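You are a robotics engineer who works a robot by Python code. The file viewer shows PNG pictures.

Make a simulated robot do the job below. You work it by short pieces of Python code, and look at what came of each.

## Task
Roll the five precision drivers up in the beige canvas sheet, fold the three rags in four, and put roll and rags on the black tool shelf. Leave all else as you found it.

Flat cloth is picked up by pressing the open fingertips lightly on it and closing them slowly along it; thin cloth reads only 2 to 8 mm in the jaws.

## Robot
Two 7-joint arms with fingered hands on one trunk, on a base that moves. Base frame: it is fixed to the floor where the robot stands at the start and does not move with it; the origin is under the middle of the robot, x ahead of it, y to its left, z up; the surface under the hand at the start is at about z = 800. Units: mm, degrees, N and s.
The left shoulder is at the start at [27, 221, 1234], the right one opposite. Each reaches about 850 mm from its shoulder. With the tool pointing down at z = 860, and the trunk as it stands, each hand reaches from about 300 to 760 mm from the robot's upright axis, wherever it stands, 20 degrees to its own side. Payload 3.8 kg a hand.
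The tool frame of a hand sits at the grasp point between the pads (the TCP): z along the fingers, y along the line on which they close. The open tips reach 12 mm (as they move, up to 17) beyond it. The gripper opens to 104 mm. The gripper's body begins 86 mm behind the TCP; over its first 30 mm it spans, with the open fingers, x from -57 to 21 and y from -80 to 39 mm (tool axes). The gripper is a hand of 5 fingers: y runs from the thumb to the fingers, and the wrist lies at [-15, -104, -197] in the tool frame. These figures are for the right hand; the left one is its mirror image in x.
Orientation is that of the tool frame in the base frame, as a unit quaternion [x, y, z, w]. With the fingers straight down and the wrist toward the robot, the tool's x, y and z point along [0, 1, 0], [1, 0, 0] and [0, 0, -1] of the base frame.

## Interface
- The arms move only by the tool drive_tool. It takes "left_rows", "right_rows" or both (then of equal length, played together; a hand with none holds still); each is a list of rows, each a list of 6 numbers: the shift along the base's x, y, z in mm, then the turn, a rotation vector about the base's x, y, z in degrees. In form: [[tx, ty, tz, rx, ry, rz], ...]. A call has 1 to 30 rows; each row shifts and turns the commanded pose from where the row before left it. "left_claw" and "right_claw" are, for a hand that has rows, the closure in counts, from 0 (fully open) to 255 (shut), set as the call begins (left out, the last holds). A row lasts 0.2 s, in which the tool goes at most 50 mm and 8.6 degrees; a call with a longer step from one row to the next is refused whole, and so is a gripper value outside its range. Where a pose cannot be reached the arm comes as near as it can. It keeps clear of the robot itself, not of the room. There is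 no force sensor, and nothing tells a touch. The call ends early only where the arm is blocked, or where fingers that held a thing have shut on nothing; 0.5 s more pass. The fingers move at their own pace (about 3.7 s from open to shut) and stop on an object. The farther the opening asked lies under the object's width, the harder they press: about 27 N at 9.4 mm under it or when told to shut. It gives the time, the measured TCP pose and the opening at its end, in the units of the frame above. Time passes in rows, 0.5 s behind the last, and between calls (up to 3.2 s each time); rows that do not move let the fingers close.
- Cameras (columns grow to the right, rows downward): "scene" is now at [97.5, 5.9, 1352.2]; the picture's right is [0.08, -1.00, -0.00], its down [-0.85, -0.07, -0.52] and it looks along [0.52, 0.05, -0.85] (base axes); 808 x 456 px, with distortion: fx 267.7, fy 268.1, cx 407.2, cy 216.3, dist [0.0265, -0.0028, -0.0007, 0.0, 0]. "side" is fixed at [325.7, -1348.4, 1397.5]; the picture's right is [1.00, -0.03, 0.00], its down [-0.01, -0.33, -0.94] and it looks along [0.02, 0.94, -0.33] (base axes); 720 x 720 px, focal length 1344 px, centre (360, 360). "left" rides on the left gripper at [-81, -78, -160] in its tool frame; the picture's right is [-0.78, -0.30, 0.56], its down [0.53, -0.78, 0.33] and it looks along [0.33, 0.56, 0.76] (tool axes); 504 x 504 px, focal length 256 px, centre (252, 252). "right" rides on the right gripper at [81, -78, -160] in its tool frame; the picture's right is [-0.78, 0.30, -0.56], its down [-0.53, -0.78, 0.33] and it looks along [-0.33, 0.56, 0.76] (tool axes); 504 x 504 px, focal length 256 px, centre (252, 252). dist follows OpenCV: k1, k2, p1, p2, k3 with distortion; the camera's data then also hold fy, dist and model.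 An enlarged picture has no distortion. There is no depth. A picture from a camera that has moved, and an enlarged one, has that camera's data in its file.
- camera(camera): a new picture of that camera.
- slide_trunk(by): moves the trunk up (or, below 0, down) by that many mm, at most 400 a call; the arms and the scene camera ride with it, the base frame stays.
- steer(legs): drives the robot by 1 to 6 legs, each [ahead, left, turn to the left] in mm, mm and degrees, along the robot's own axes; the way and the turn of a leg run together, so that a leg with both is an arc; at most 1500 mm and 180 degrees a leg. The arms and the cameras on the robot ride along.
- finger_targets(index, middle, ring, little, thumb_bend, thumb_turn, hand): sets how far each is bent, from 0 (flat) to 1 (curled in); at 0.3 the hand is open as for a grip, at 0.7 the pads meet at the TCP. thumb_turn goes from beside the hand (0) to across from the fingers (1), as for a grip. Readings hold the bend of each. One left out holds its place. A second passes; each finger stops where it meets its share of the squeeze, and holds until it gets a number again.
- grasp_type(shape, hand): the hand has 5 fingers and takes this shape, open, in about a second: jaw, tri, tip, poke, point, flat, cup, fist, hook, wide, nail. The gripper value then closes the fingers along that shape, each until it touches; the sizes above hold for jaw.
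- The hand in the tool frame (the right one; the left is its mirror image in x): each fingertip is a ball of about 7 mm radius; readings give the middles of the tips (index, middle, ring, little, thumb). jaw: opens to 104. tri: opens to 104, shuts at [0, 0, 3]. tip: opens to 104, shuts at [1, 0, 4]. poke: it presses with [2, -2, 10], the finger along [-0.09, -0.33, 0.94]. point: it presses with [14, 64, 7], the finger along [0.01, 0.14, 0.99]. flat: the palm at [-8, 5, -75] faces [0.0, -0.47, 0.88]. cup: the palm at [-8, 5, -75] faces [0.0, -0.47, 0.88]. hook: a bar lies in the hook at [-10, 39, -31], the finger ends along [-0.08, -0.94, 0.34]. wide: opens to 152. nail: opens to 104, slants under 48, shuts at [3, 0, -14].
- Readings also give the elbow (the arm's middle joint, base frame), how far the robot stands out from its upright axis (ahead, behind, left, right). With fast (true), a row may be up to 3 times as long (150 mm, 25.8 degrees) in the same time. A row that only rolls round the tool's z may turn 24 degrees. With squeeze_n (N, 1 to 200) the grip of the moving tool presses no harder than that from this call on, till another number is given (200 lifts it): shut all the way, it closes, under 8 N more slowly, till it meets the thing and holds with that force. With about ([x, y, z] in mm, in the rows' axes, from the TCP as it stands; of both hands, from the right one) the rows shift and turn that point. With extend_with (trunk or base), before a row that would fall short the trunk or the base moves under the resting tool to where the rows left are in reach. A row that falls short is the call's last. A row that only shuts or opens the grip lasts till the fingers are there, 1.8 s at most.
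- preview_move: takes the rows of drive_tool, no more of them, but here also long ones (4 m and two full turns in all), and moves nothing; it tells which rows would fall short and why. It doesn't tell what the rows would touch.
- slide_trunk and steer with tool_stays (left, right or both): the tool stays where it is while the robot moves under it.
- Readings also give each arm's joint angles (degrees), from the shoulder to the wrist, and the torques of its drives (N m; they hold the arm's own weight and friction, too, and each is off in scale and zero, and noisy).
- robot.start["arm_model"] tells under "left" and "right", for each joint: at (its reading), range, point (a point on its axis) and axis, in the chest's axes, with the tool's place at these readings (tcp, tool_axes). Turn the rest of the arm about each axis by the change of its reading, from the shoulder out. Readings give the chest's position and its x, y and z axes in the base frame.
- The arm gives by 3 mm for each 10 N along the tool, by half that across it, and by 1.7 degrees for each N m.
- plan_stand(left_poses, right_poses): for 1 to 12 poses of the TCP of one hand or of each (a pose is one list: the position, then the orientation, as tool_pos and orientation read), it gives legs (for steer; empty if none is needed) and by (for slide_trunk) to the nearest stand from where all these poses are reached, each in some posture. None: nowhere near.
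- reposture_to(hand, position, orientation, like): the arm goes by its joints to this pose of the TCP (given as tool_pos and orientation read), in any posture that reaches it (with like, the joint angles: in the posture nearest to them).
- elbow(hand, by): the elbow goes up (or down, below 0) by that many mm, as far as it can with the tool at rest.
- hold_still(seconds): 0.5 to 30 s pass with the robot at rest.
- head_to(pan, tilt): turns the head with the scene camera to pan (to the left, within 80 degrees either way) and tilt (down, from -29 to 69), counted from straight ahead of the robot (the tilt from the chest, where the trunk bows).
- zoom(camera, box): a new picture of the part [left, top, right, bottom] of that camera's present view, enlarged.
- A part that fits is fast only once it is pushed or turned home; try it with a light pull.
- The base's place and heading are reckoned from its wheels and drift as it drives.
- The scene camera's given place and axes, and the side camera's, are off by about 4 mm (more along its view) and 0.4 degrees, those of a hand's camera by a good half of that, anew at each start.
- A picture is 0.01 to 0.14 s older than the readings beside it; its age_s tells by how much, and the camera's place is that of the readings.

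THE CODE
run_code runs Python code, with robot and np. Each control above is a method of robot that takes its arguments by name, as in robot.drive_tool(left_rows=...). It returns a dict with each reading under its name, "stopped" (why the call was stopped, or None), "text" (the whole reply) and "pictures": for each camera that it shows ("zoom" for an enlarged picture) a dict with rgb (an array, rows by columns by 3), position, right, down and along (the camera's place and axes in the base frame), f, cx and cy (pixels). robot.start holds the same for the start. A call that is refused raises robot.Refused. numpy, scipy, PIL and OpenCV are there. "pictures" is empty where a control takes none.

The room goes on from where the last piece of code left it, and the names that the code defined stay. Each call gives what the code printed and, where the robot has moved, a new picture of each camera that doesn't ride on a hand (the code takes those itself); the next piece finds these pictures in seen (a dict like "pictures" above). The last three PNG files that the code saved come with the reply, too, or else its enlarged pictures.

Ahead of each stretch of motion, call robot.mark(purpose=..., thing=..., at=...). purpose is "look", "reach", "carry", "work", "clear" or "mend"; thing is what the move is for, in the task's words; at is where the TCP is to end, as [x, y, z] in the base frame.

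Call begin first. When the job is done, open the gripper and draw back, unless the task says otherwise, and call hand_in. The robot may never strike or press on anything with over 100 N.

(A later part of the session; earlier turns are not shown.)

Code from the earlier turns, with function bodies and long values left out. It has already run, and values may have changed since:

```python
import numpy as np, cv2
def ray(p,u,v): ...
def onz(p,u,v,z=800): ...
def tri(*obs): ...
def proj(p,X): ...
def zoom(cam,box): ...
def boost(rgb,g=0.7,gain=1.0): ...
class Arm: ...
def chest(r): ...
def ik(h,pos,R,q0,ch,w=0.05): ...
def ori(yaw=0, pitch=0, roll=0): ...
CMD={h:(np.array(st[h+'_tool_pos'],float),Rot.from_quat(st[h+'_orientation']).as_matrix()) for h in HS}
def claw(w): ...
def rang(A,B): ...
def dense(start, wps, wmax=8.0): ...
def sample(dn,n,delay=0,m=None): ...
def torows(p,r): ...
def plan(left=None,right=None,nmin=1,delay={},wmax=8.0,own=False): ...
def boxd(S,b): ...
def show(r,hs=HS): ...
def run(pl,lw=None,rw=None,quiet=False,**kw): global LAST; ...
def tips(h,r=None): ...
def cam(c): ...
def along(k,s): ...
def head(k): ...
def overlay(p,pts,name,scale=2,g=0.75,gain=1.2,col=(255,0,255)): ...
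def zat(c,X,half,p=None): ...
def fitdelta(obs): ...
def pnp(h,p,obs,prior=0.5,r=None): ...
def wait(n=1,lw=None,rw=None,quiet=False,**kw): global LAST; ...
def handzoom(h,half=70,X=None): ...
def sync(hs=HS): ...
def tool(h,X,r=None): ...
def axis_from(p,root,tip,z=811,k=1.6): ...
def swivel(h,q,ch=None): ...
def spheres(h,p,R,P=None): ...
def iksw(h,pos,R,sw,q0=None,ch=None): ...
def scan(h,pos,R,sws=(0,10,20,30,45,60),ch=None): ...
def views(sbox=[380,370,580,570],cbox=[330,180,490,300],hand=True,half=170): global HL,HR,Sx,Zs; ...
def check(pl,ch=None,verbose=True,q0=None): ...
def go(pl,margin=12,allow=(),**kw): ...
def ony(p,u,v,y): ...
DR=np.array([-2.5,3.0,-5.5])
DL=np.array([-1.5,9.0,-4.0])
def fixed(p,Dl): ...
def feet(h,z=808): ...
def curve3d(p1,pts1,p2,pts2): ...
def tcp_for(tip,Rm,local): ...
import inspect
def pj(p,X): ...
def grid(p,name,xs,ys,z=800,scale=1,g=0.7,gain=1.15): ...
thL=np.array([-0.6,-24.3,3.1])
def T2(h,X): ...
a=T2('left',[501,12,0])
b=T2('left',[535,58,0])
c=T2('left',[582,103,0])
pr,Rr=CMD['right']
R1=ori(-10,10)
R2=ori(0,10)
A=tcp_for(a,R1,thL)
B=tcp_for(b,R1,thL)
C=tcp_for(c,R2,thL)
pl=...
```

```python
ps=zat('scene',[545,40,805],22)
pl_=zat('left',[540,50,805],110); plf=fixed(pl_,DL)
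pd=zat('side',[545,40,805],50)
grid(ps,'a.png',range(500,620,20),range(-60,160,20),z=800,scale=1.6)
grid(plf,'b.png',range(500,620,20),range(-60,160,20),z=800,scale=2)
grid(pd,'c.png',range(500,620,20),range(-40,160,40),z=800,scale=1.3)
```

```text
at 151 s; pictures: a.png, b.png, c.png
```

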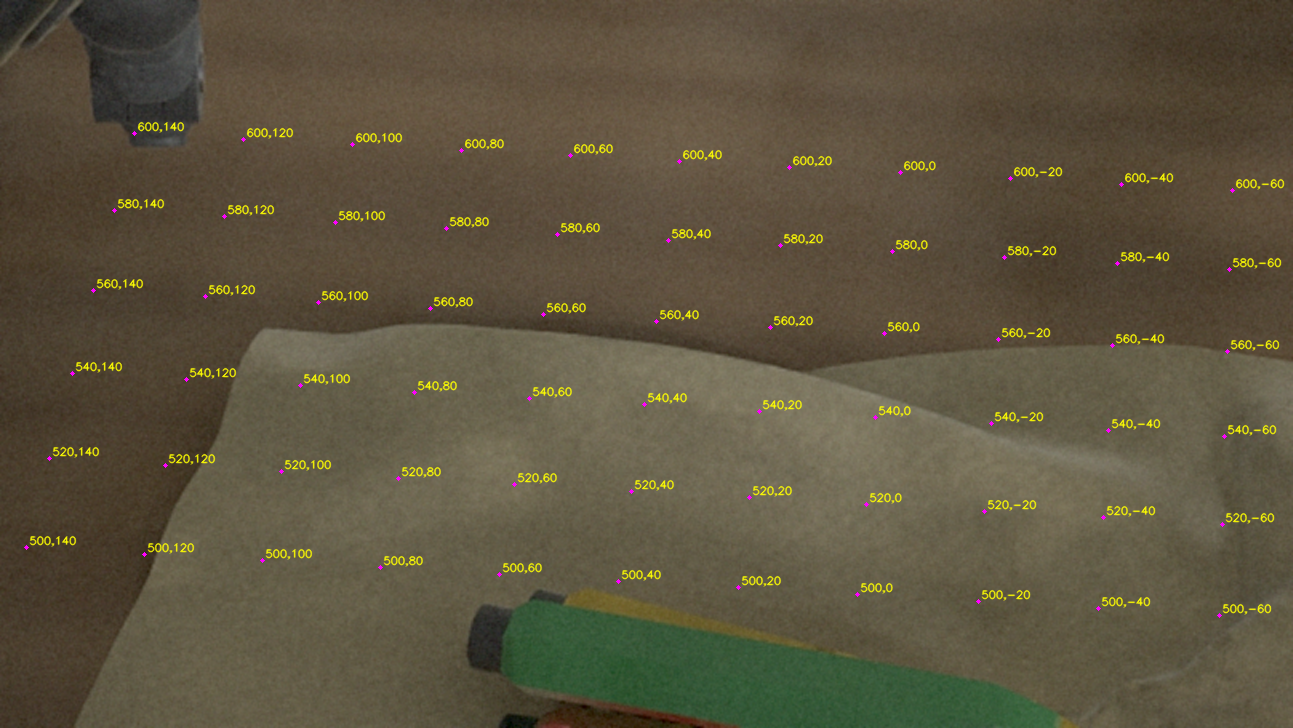

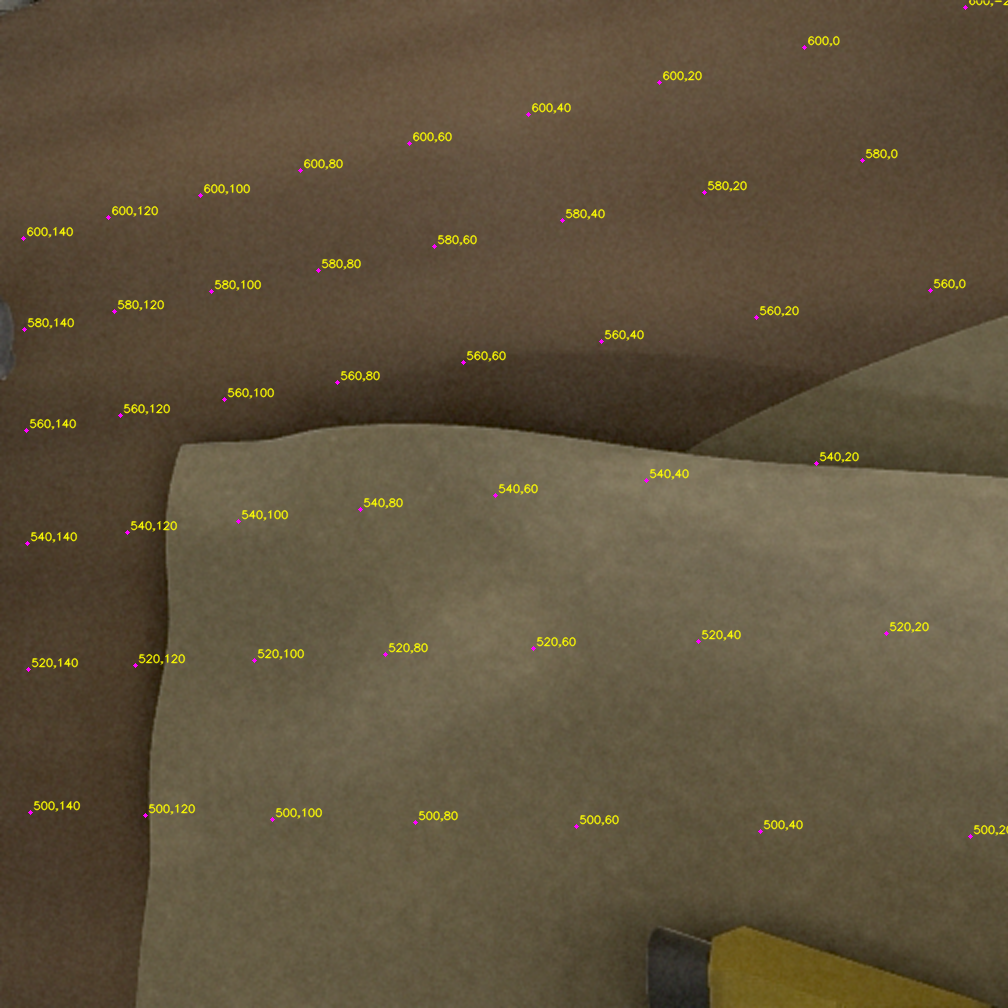

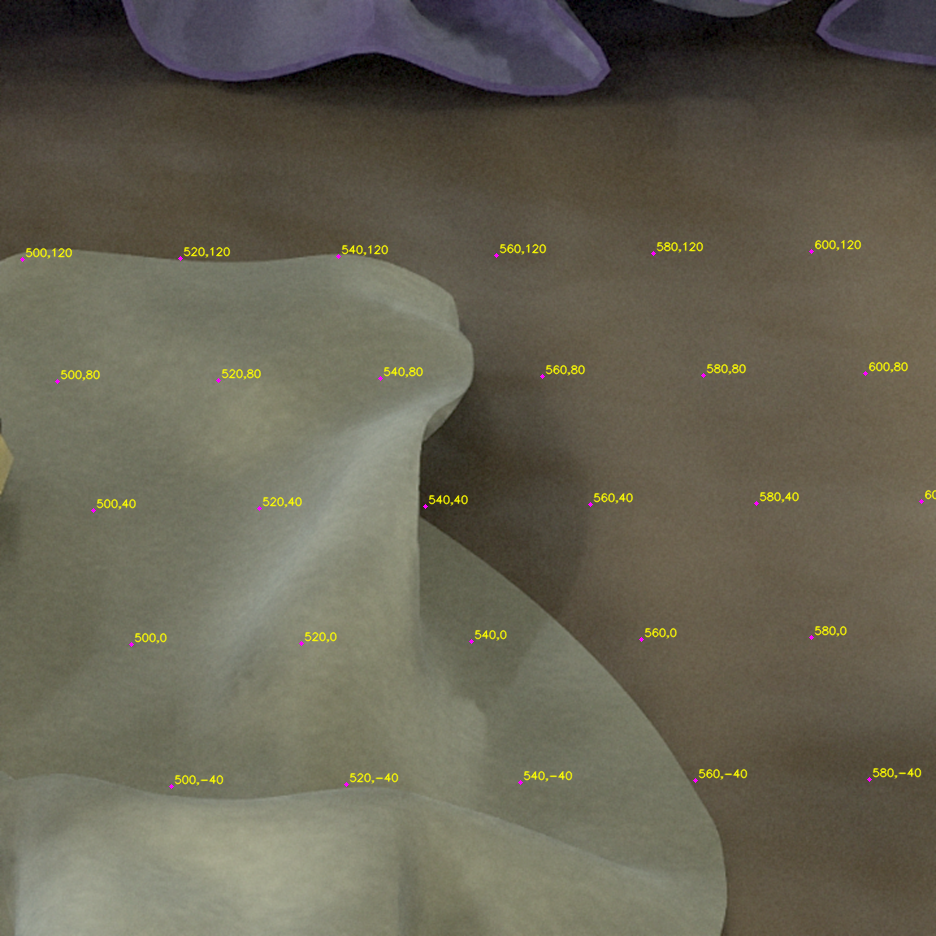

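```python
R1=ori(-5,6)
def TP(h,xy,z):
    v=T2(h,[xy[0],xy[1],0]); v[2]=z; return v
w=[TP('left',(556,10),842),TP('left',(550,9),820),TP('left',(545,8),813),TP('left',(545,8),811.2),TP('left',(574,17),811.2)]
W=[tcp_for(x,R1,thL) for x in w]
pl=plan(left=[(W[0],R1,28),(W[1],R1,12),(W[2],R1,5),(W[3],R1,2),(W[4],R1,6)])
robot.mark(purpose='mend',thing='beige canvas sheet',at=[float(x) for x in W[-1]])
r=go(pl)
print(tips('left'))
views(sbox=[390,370,620,600],cbox=[320,165,500,295])
```

```text
left end q [ 48.8  -0.1 -41.3  47.8  -7.  -51.3  53.9] elbow [ 170.8  156.8 1045.2]
rows 15 {'left back': (19, 3, 15), 'left lever': (41, 16, 1), 'hands': (25, (14, 5), 9)} {'q2': (np.float64(-0.1), 15)}
t 154.8 stopped None chest [-94.1, -44.2, 1236.3]
left [597.3  11.  822.1] err [-1.1 -1.8  3.7] 0.4 w 31.0 elbow [169.0, 155.1, 1043.9] q [48.4, -0.5, -39.6, 48.4, -7.3, -51.8, 52.6] tq [13.26, -0.92, 1.85, 3.63, -0.39, 0.19, -0.17]
    tips [[-6.2, 22.4, 3.5], [10.8, 23.2, 4.0], [28.1, 22.8, -1.3], [43.3, 25.3, -12.2], [0.0, -25.5, 2.4]]
[[620.7   8.8 822.6]
 [618.6  25.7 821.6]
 [614.4  42.7 826.2]
 [612.3  58.1 836.9]
 [573.    6.5 815.5]]
at 155 s; pictures: scene, side, c.png, a.png, b.png
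```

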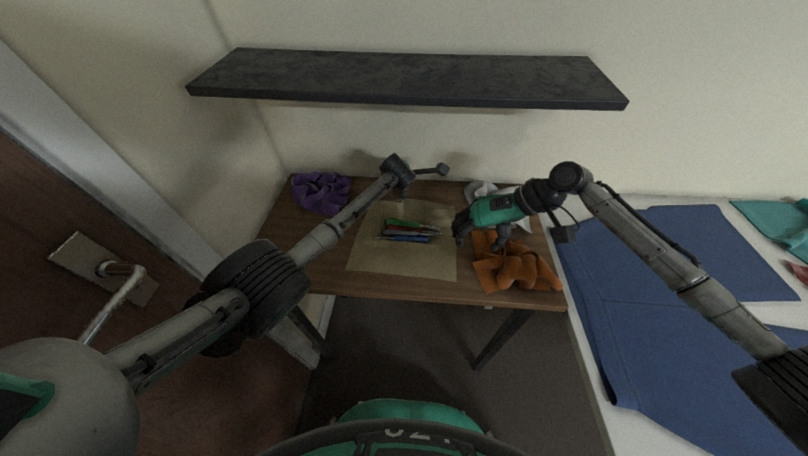

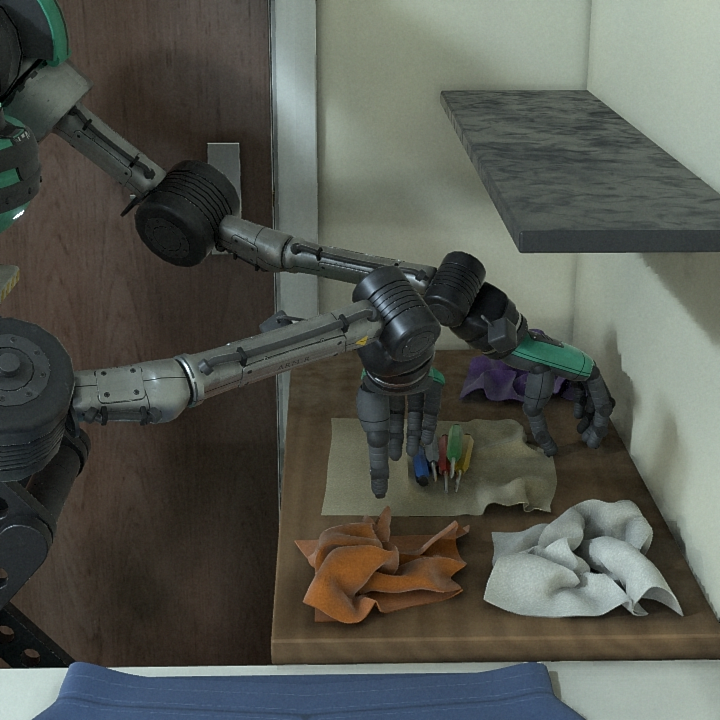

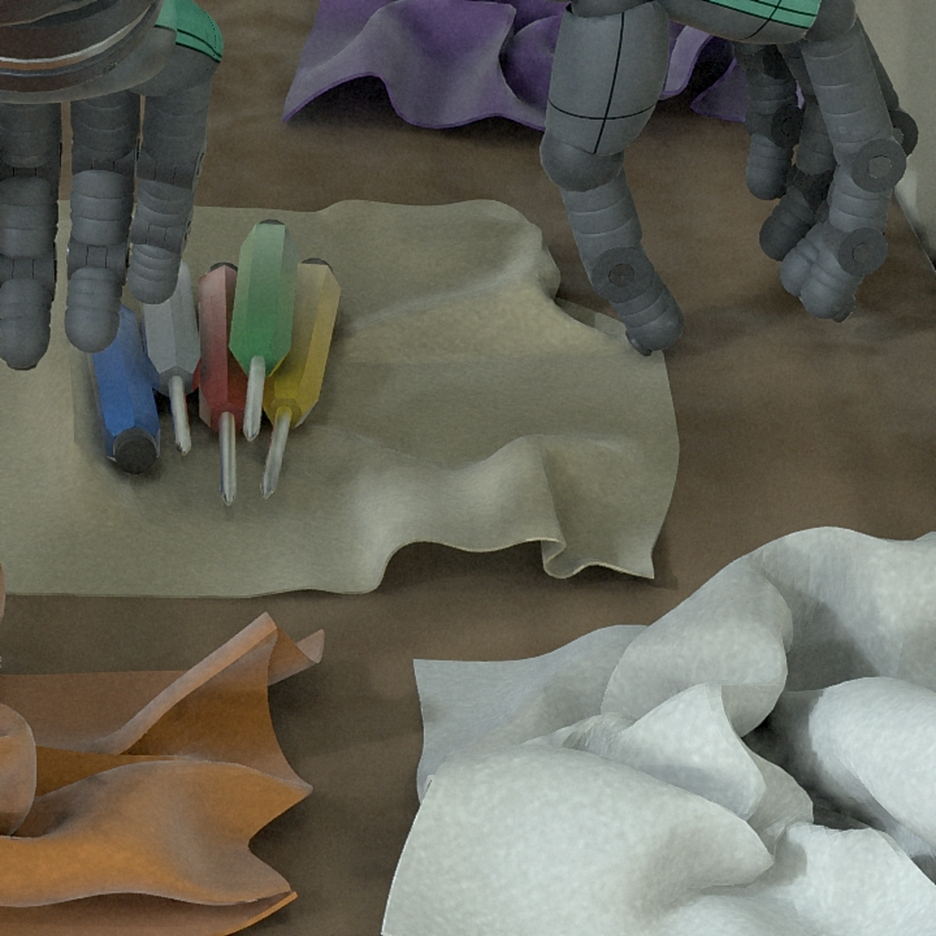

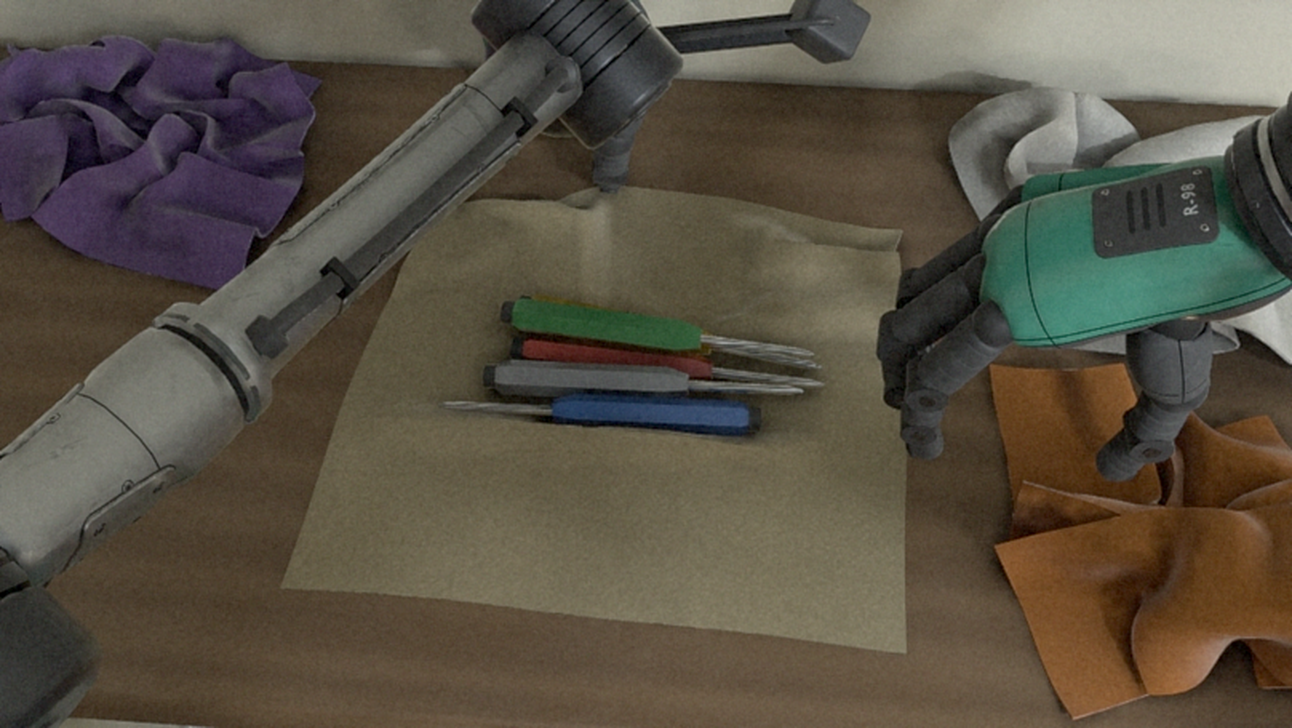

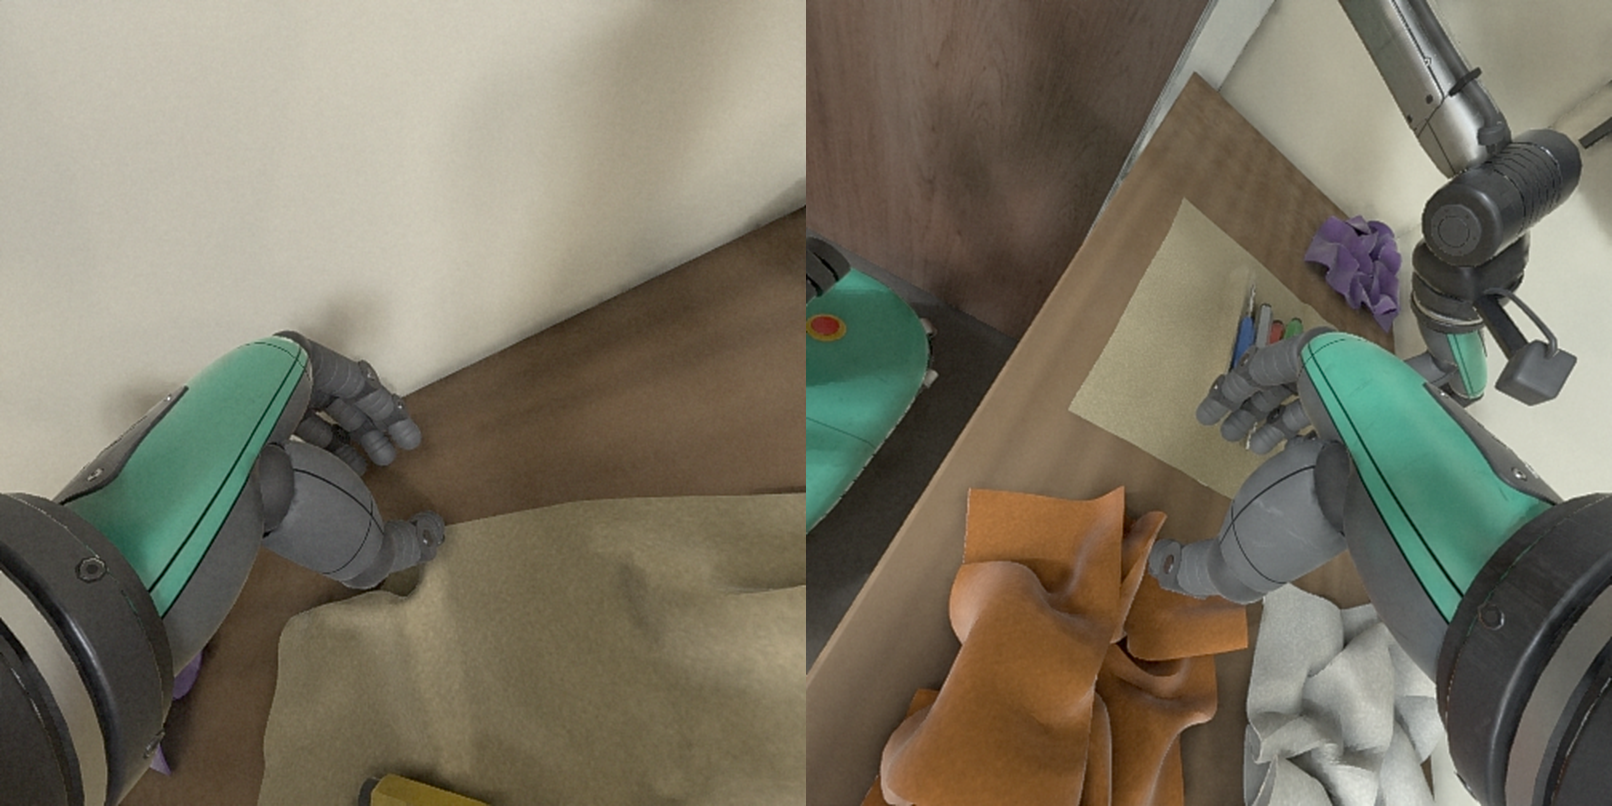

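```python
ps=zat('scene',[545,60,805],22)
pl_=zat('left',[550,60,805],70); plf=fixed(pl_,DL)
pd=zat('side',[545,60,805],45)
grid(ps,'a.png',range(500,620,20),range(-60,160,20),z=800,scale=1.6)
grid(plf,'b.png',range(500,620,20),range(-60,160,20),z=800,scale=2)
grid(pd,'c.png',range(500,620,20),range(-40,160,20),z=800,scale=1.3)
```

```text
at 155 s; pictures: a.png, b.png, c.png
```

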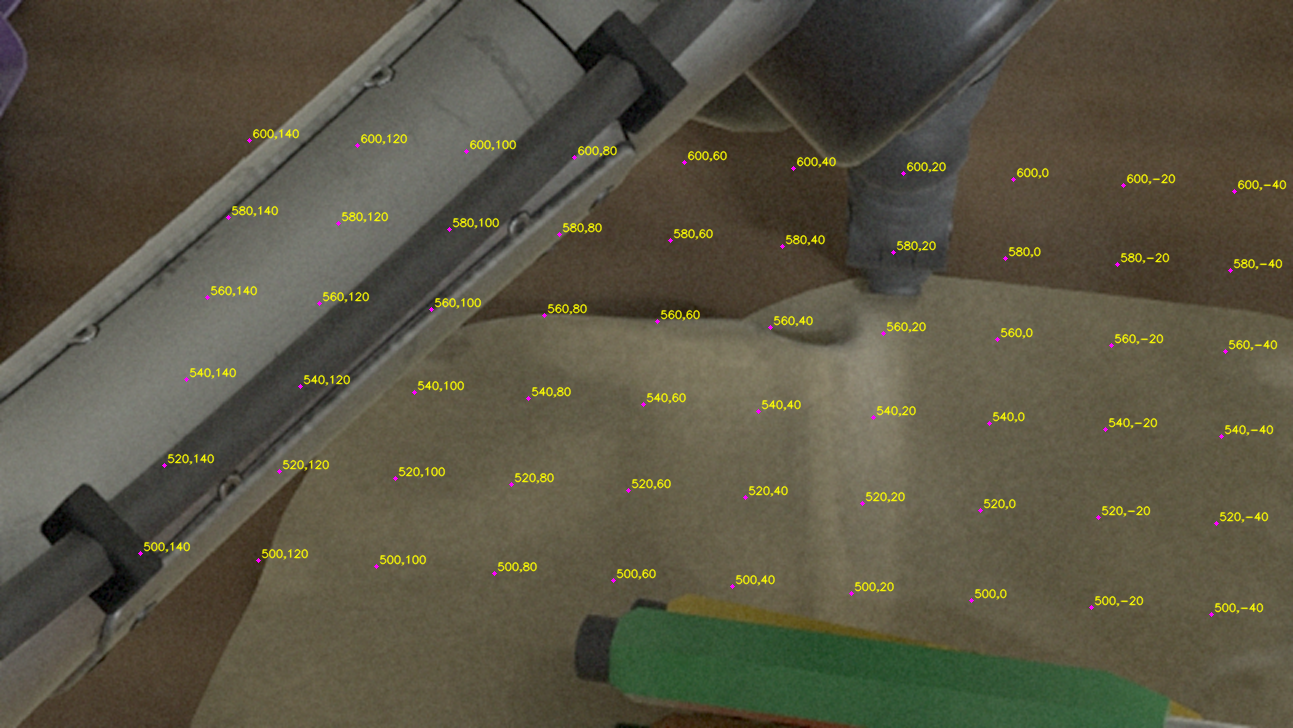

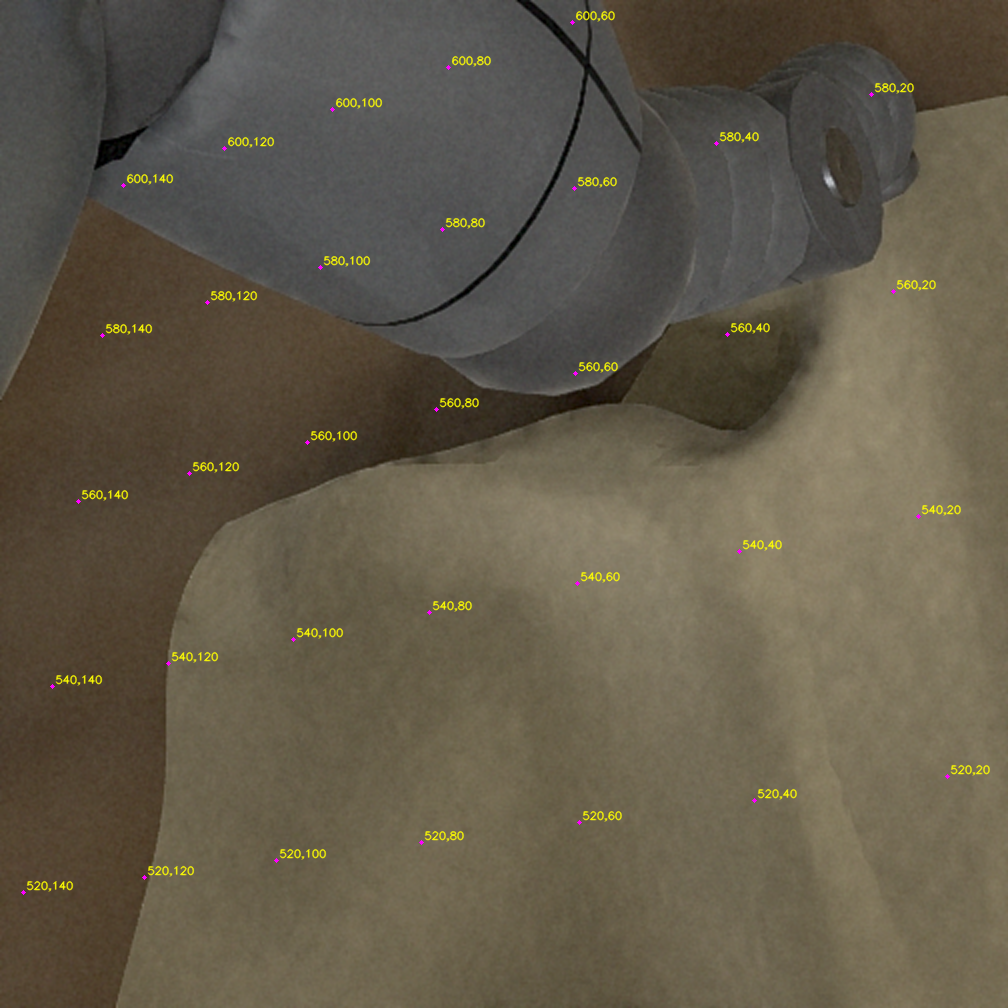

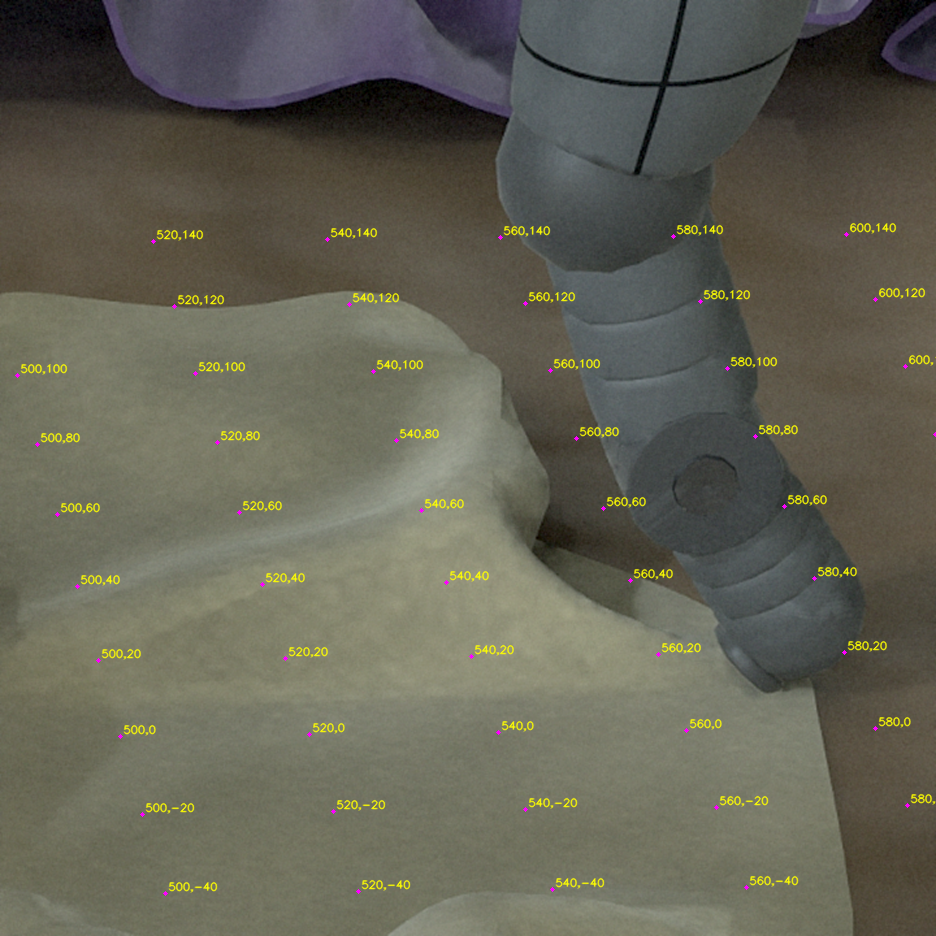

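```python
w=[TP('left',(573,20),826),TP('left',(566,42),824),TP('left',(559.5,44),815),TP('left',(559.5,44),811.5),TP('left',(578,55),811.5)]
W=[tcp_for(x,R1,thL) for x in w]
pl=plan(left=[(W[0],R1,9),(W[1],R1,13),(W[2],R1,6),(W[3],R1,2),(W[4],R1,6)])
robot.mark(purpose='mend',thing='beige canvas sheet',at=[float(x) for x in W[-1]])
r=go(pl)
ps=zat('scene',[545,60,805],22)
pl_=zat('left',[550,80,805],70); plf=fixed(pl_,DL)
pd=zat('side',[545,60,805],45)
grid(ps,'a.png',range(500,620,20),range(-60,160,20),z=800,scale=1.6)
grid(plf,'b.png',range(500,620,20),range(-60,160,20),z=800,scale=2)
grid(pd,'c.png',range(500,620,20),range(-40,160,20),z=800,scale=1.3)
```

```text
left end q [ 47.3   3.8 -38.3  50.7  -4.6 -50.3  49.5] elbow [ 165.7  177.5 1039.5]
rows 12 {'hands': (51, (14, 5), 0), 'left back': (15, 3, 12)} {'q2': (np.float64(-0.8), 0)}
t 157.6 stopped None chest [-93.7, -44.2, 1236.3]
left [601.4  49.4 821.7] err [-1.  -1.4  3. ] 0.3 w 31.2 elbow [165.0, 177.9, 1038.0] q [46.9, 3.8, -37.6, 51.8, -4.4, -51.1, 48.7] tq [13.85, -0.22, 2.27, 4.63, -0.38, 0.12, -0.14]
    tips [[-6.2, 22.4, 3.5], [10.8, 23.2, 4.0], [28.1, 22.8, -1.3], [43.3, 25.3, -12.2], [-0.1, -23.7, 2.9]]
at 158 s; pictures: scene, side, a.png, b.png, c.png
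```

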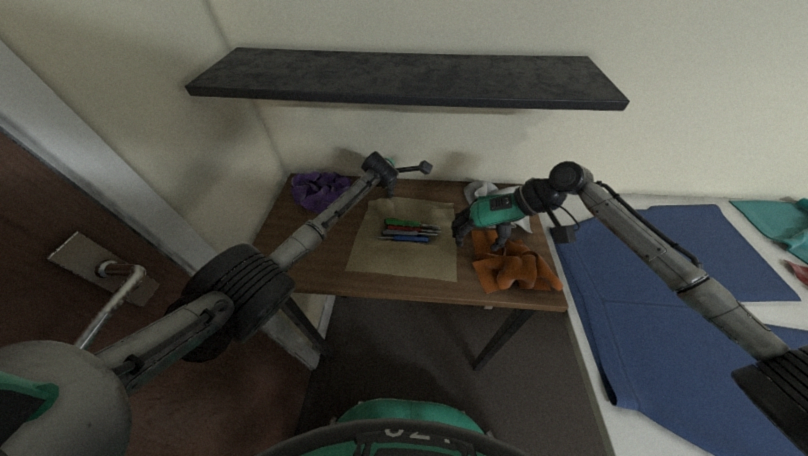

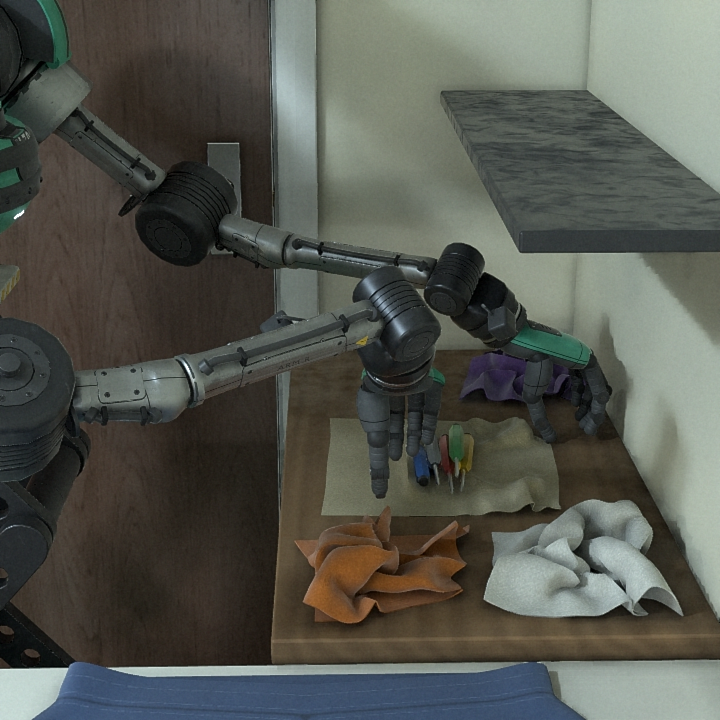

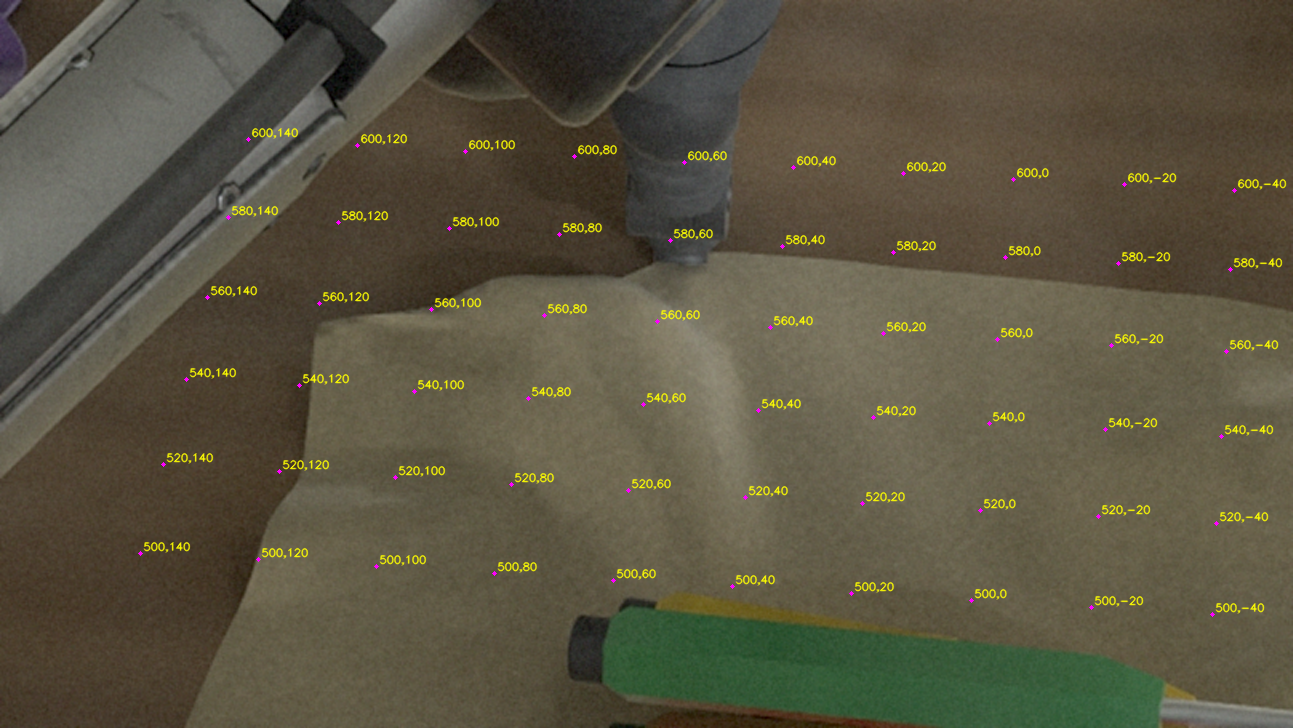

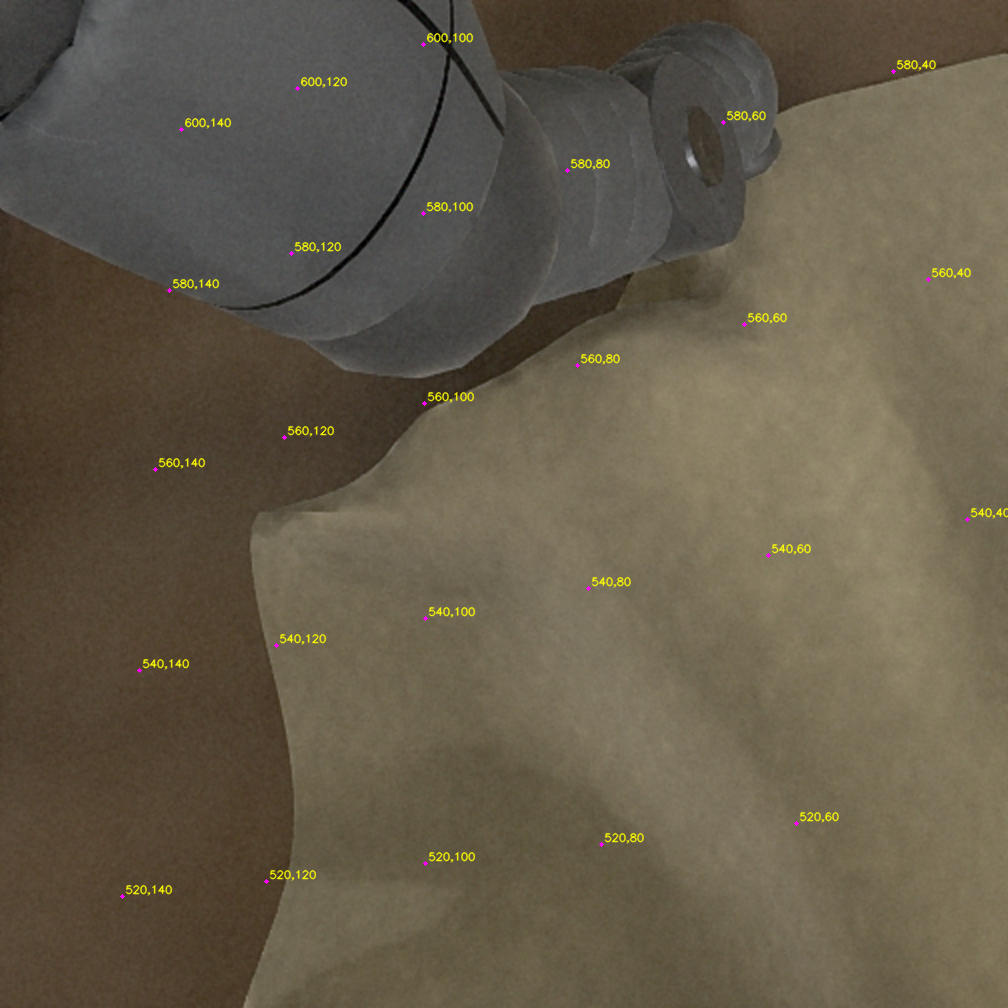

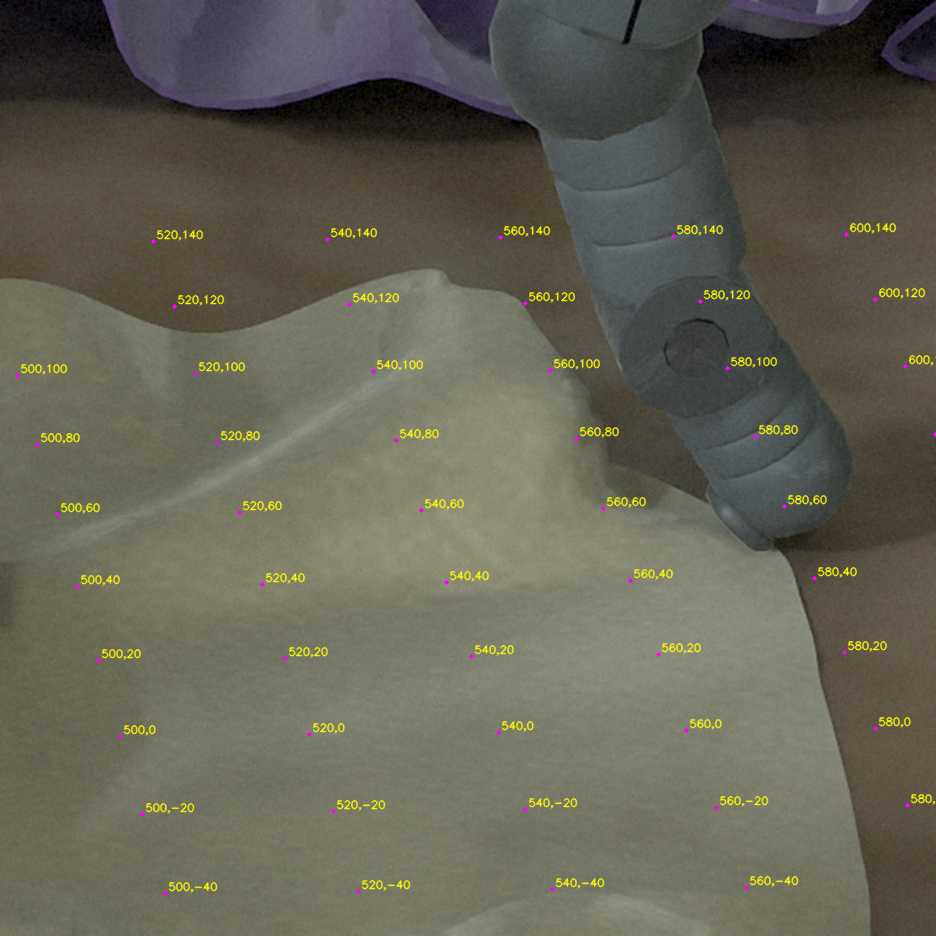

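```python
ps=zoom('scene',[330,235,480,320])
grid(ps,'a.png',[260,277,300,323,350],range(-160,181,40),z=798.5,scale=1.7)
pd=zat('side',[295,-100,798],45)
grid(pd,'c.png',[260,277,300,323],range(-160,181,80),z=798.5,scale=1.3)
pr_=zat('right',[310,-90,798],90); prf=fixed(pr_,DR)
grid(prf,'b.png',[260,277,300,323,350],range(-160,181,20),z=798.5,scale=2)
def wp(h,pos,R):
    # preview one long row to this pose
    from scipy.spatial.transform import Rotation as Rot
    p0,R0=CMD[h]
    return list(map(float,np.r_[np.array(pos)-p0,np.degrees(Rot.from_matrix(R@R0.T).as_rotvec())]))
for pit in (35,45,55):
    L=wp('left',[272,105,808],ori(-12,pit)); Rr=wp('right',[272,-105,808],ori(12,pit))
    L0=wp('left',[330,105,860],ori(-12,0)); R0=wp('right',[330,-105,860],ori(12,0))
    from scipy.spatial.transform import Rotation as Rot
    def rel(h,p1,R1,p2,R2): return list(map(float,np.r_[np.array(p2)-p1,np.degrees(Rot.from_matrix(R2@R1.T).as_rotvec())]))
    L1=rel('l',np.array([330,105,860]),ori(-12,0),[272,105,808],ori(-12,pit)); R1_=rel('r',np.array([330,-105,860]),ori(12,0),[272,-105,808],ori(12,pit))
    rr=robot.preview_move(left_rows=[L0,L1],right_rows=[R0,R1_])
    print(pit,rr['text'][:600])
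    scan('left',np.array([272,105,808.]),ori(-12,pit),sws=(10,30)); scan('right',np.array([272,-105,808.]),ori(12,pit),sws=(10,30))
for h in ('left','right'):
    print([j['range'] for j in robot.start['arm_model'][h]['joints']] if 'joints' in robot.start['arm_model'][h] else robot.start['arm_model'][h].keys())
```

```text
Traceback (most recent call last):
  File "code73", line 17, in <module>
    L1=rel('l',np.array([330,105,860]),ori(-12,0),[272,105,808],ori(-12,pit)); R1_=rel('r',np.array([330,-105,860]),ori(12,0),[272,-105,808],ori(12,pit))
                                       ~~~^^^^^^^
  File "code5", line 37, in ori
    return Rot.from_euler('z',yaw,degrees=True).as_matrix()@Rot.from_euler('x',roll,degrees=True).as_matrix()@Rot.from_euler('y',-pitch,degrees=True).as_matrix()@R0
           ~~~~~~~~~~~~~~~~~~~~~~~~~~~~~~~~~~~~~~~~~~~~~~~~~~~~~~~~~~~~~~~~~~~~~~~~~~~~~~~~~~~~~~~~~~~~~~~~~~~~~~~~~~~~~~~~~~~~~~~~~~~~~~~~~~~~~~~~~~~~~~~~~~~~~~^~~
ValueError: matmul: Input operand 1 has a mismatch in its core dimension 0, with gufunc signature (n?,k),(k,m?)->(n?,m?) (size 6 is different from 3)
at 158 s; pictures: a.png, c.png, b.png
```

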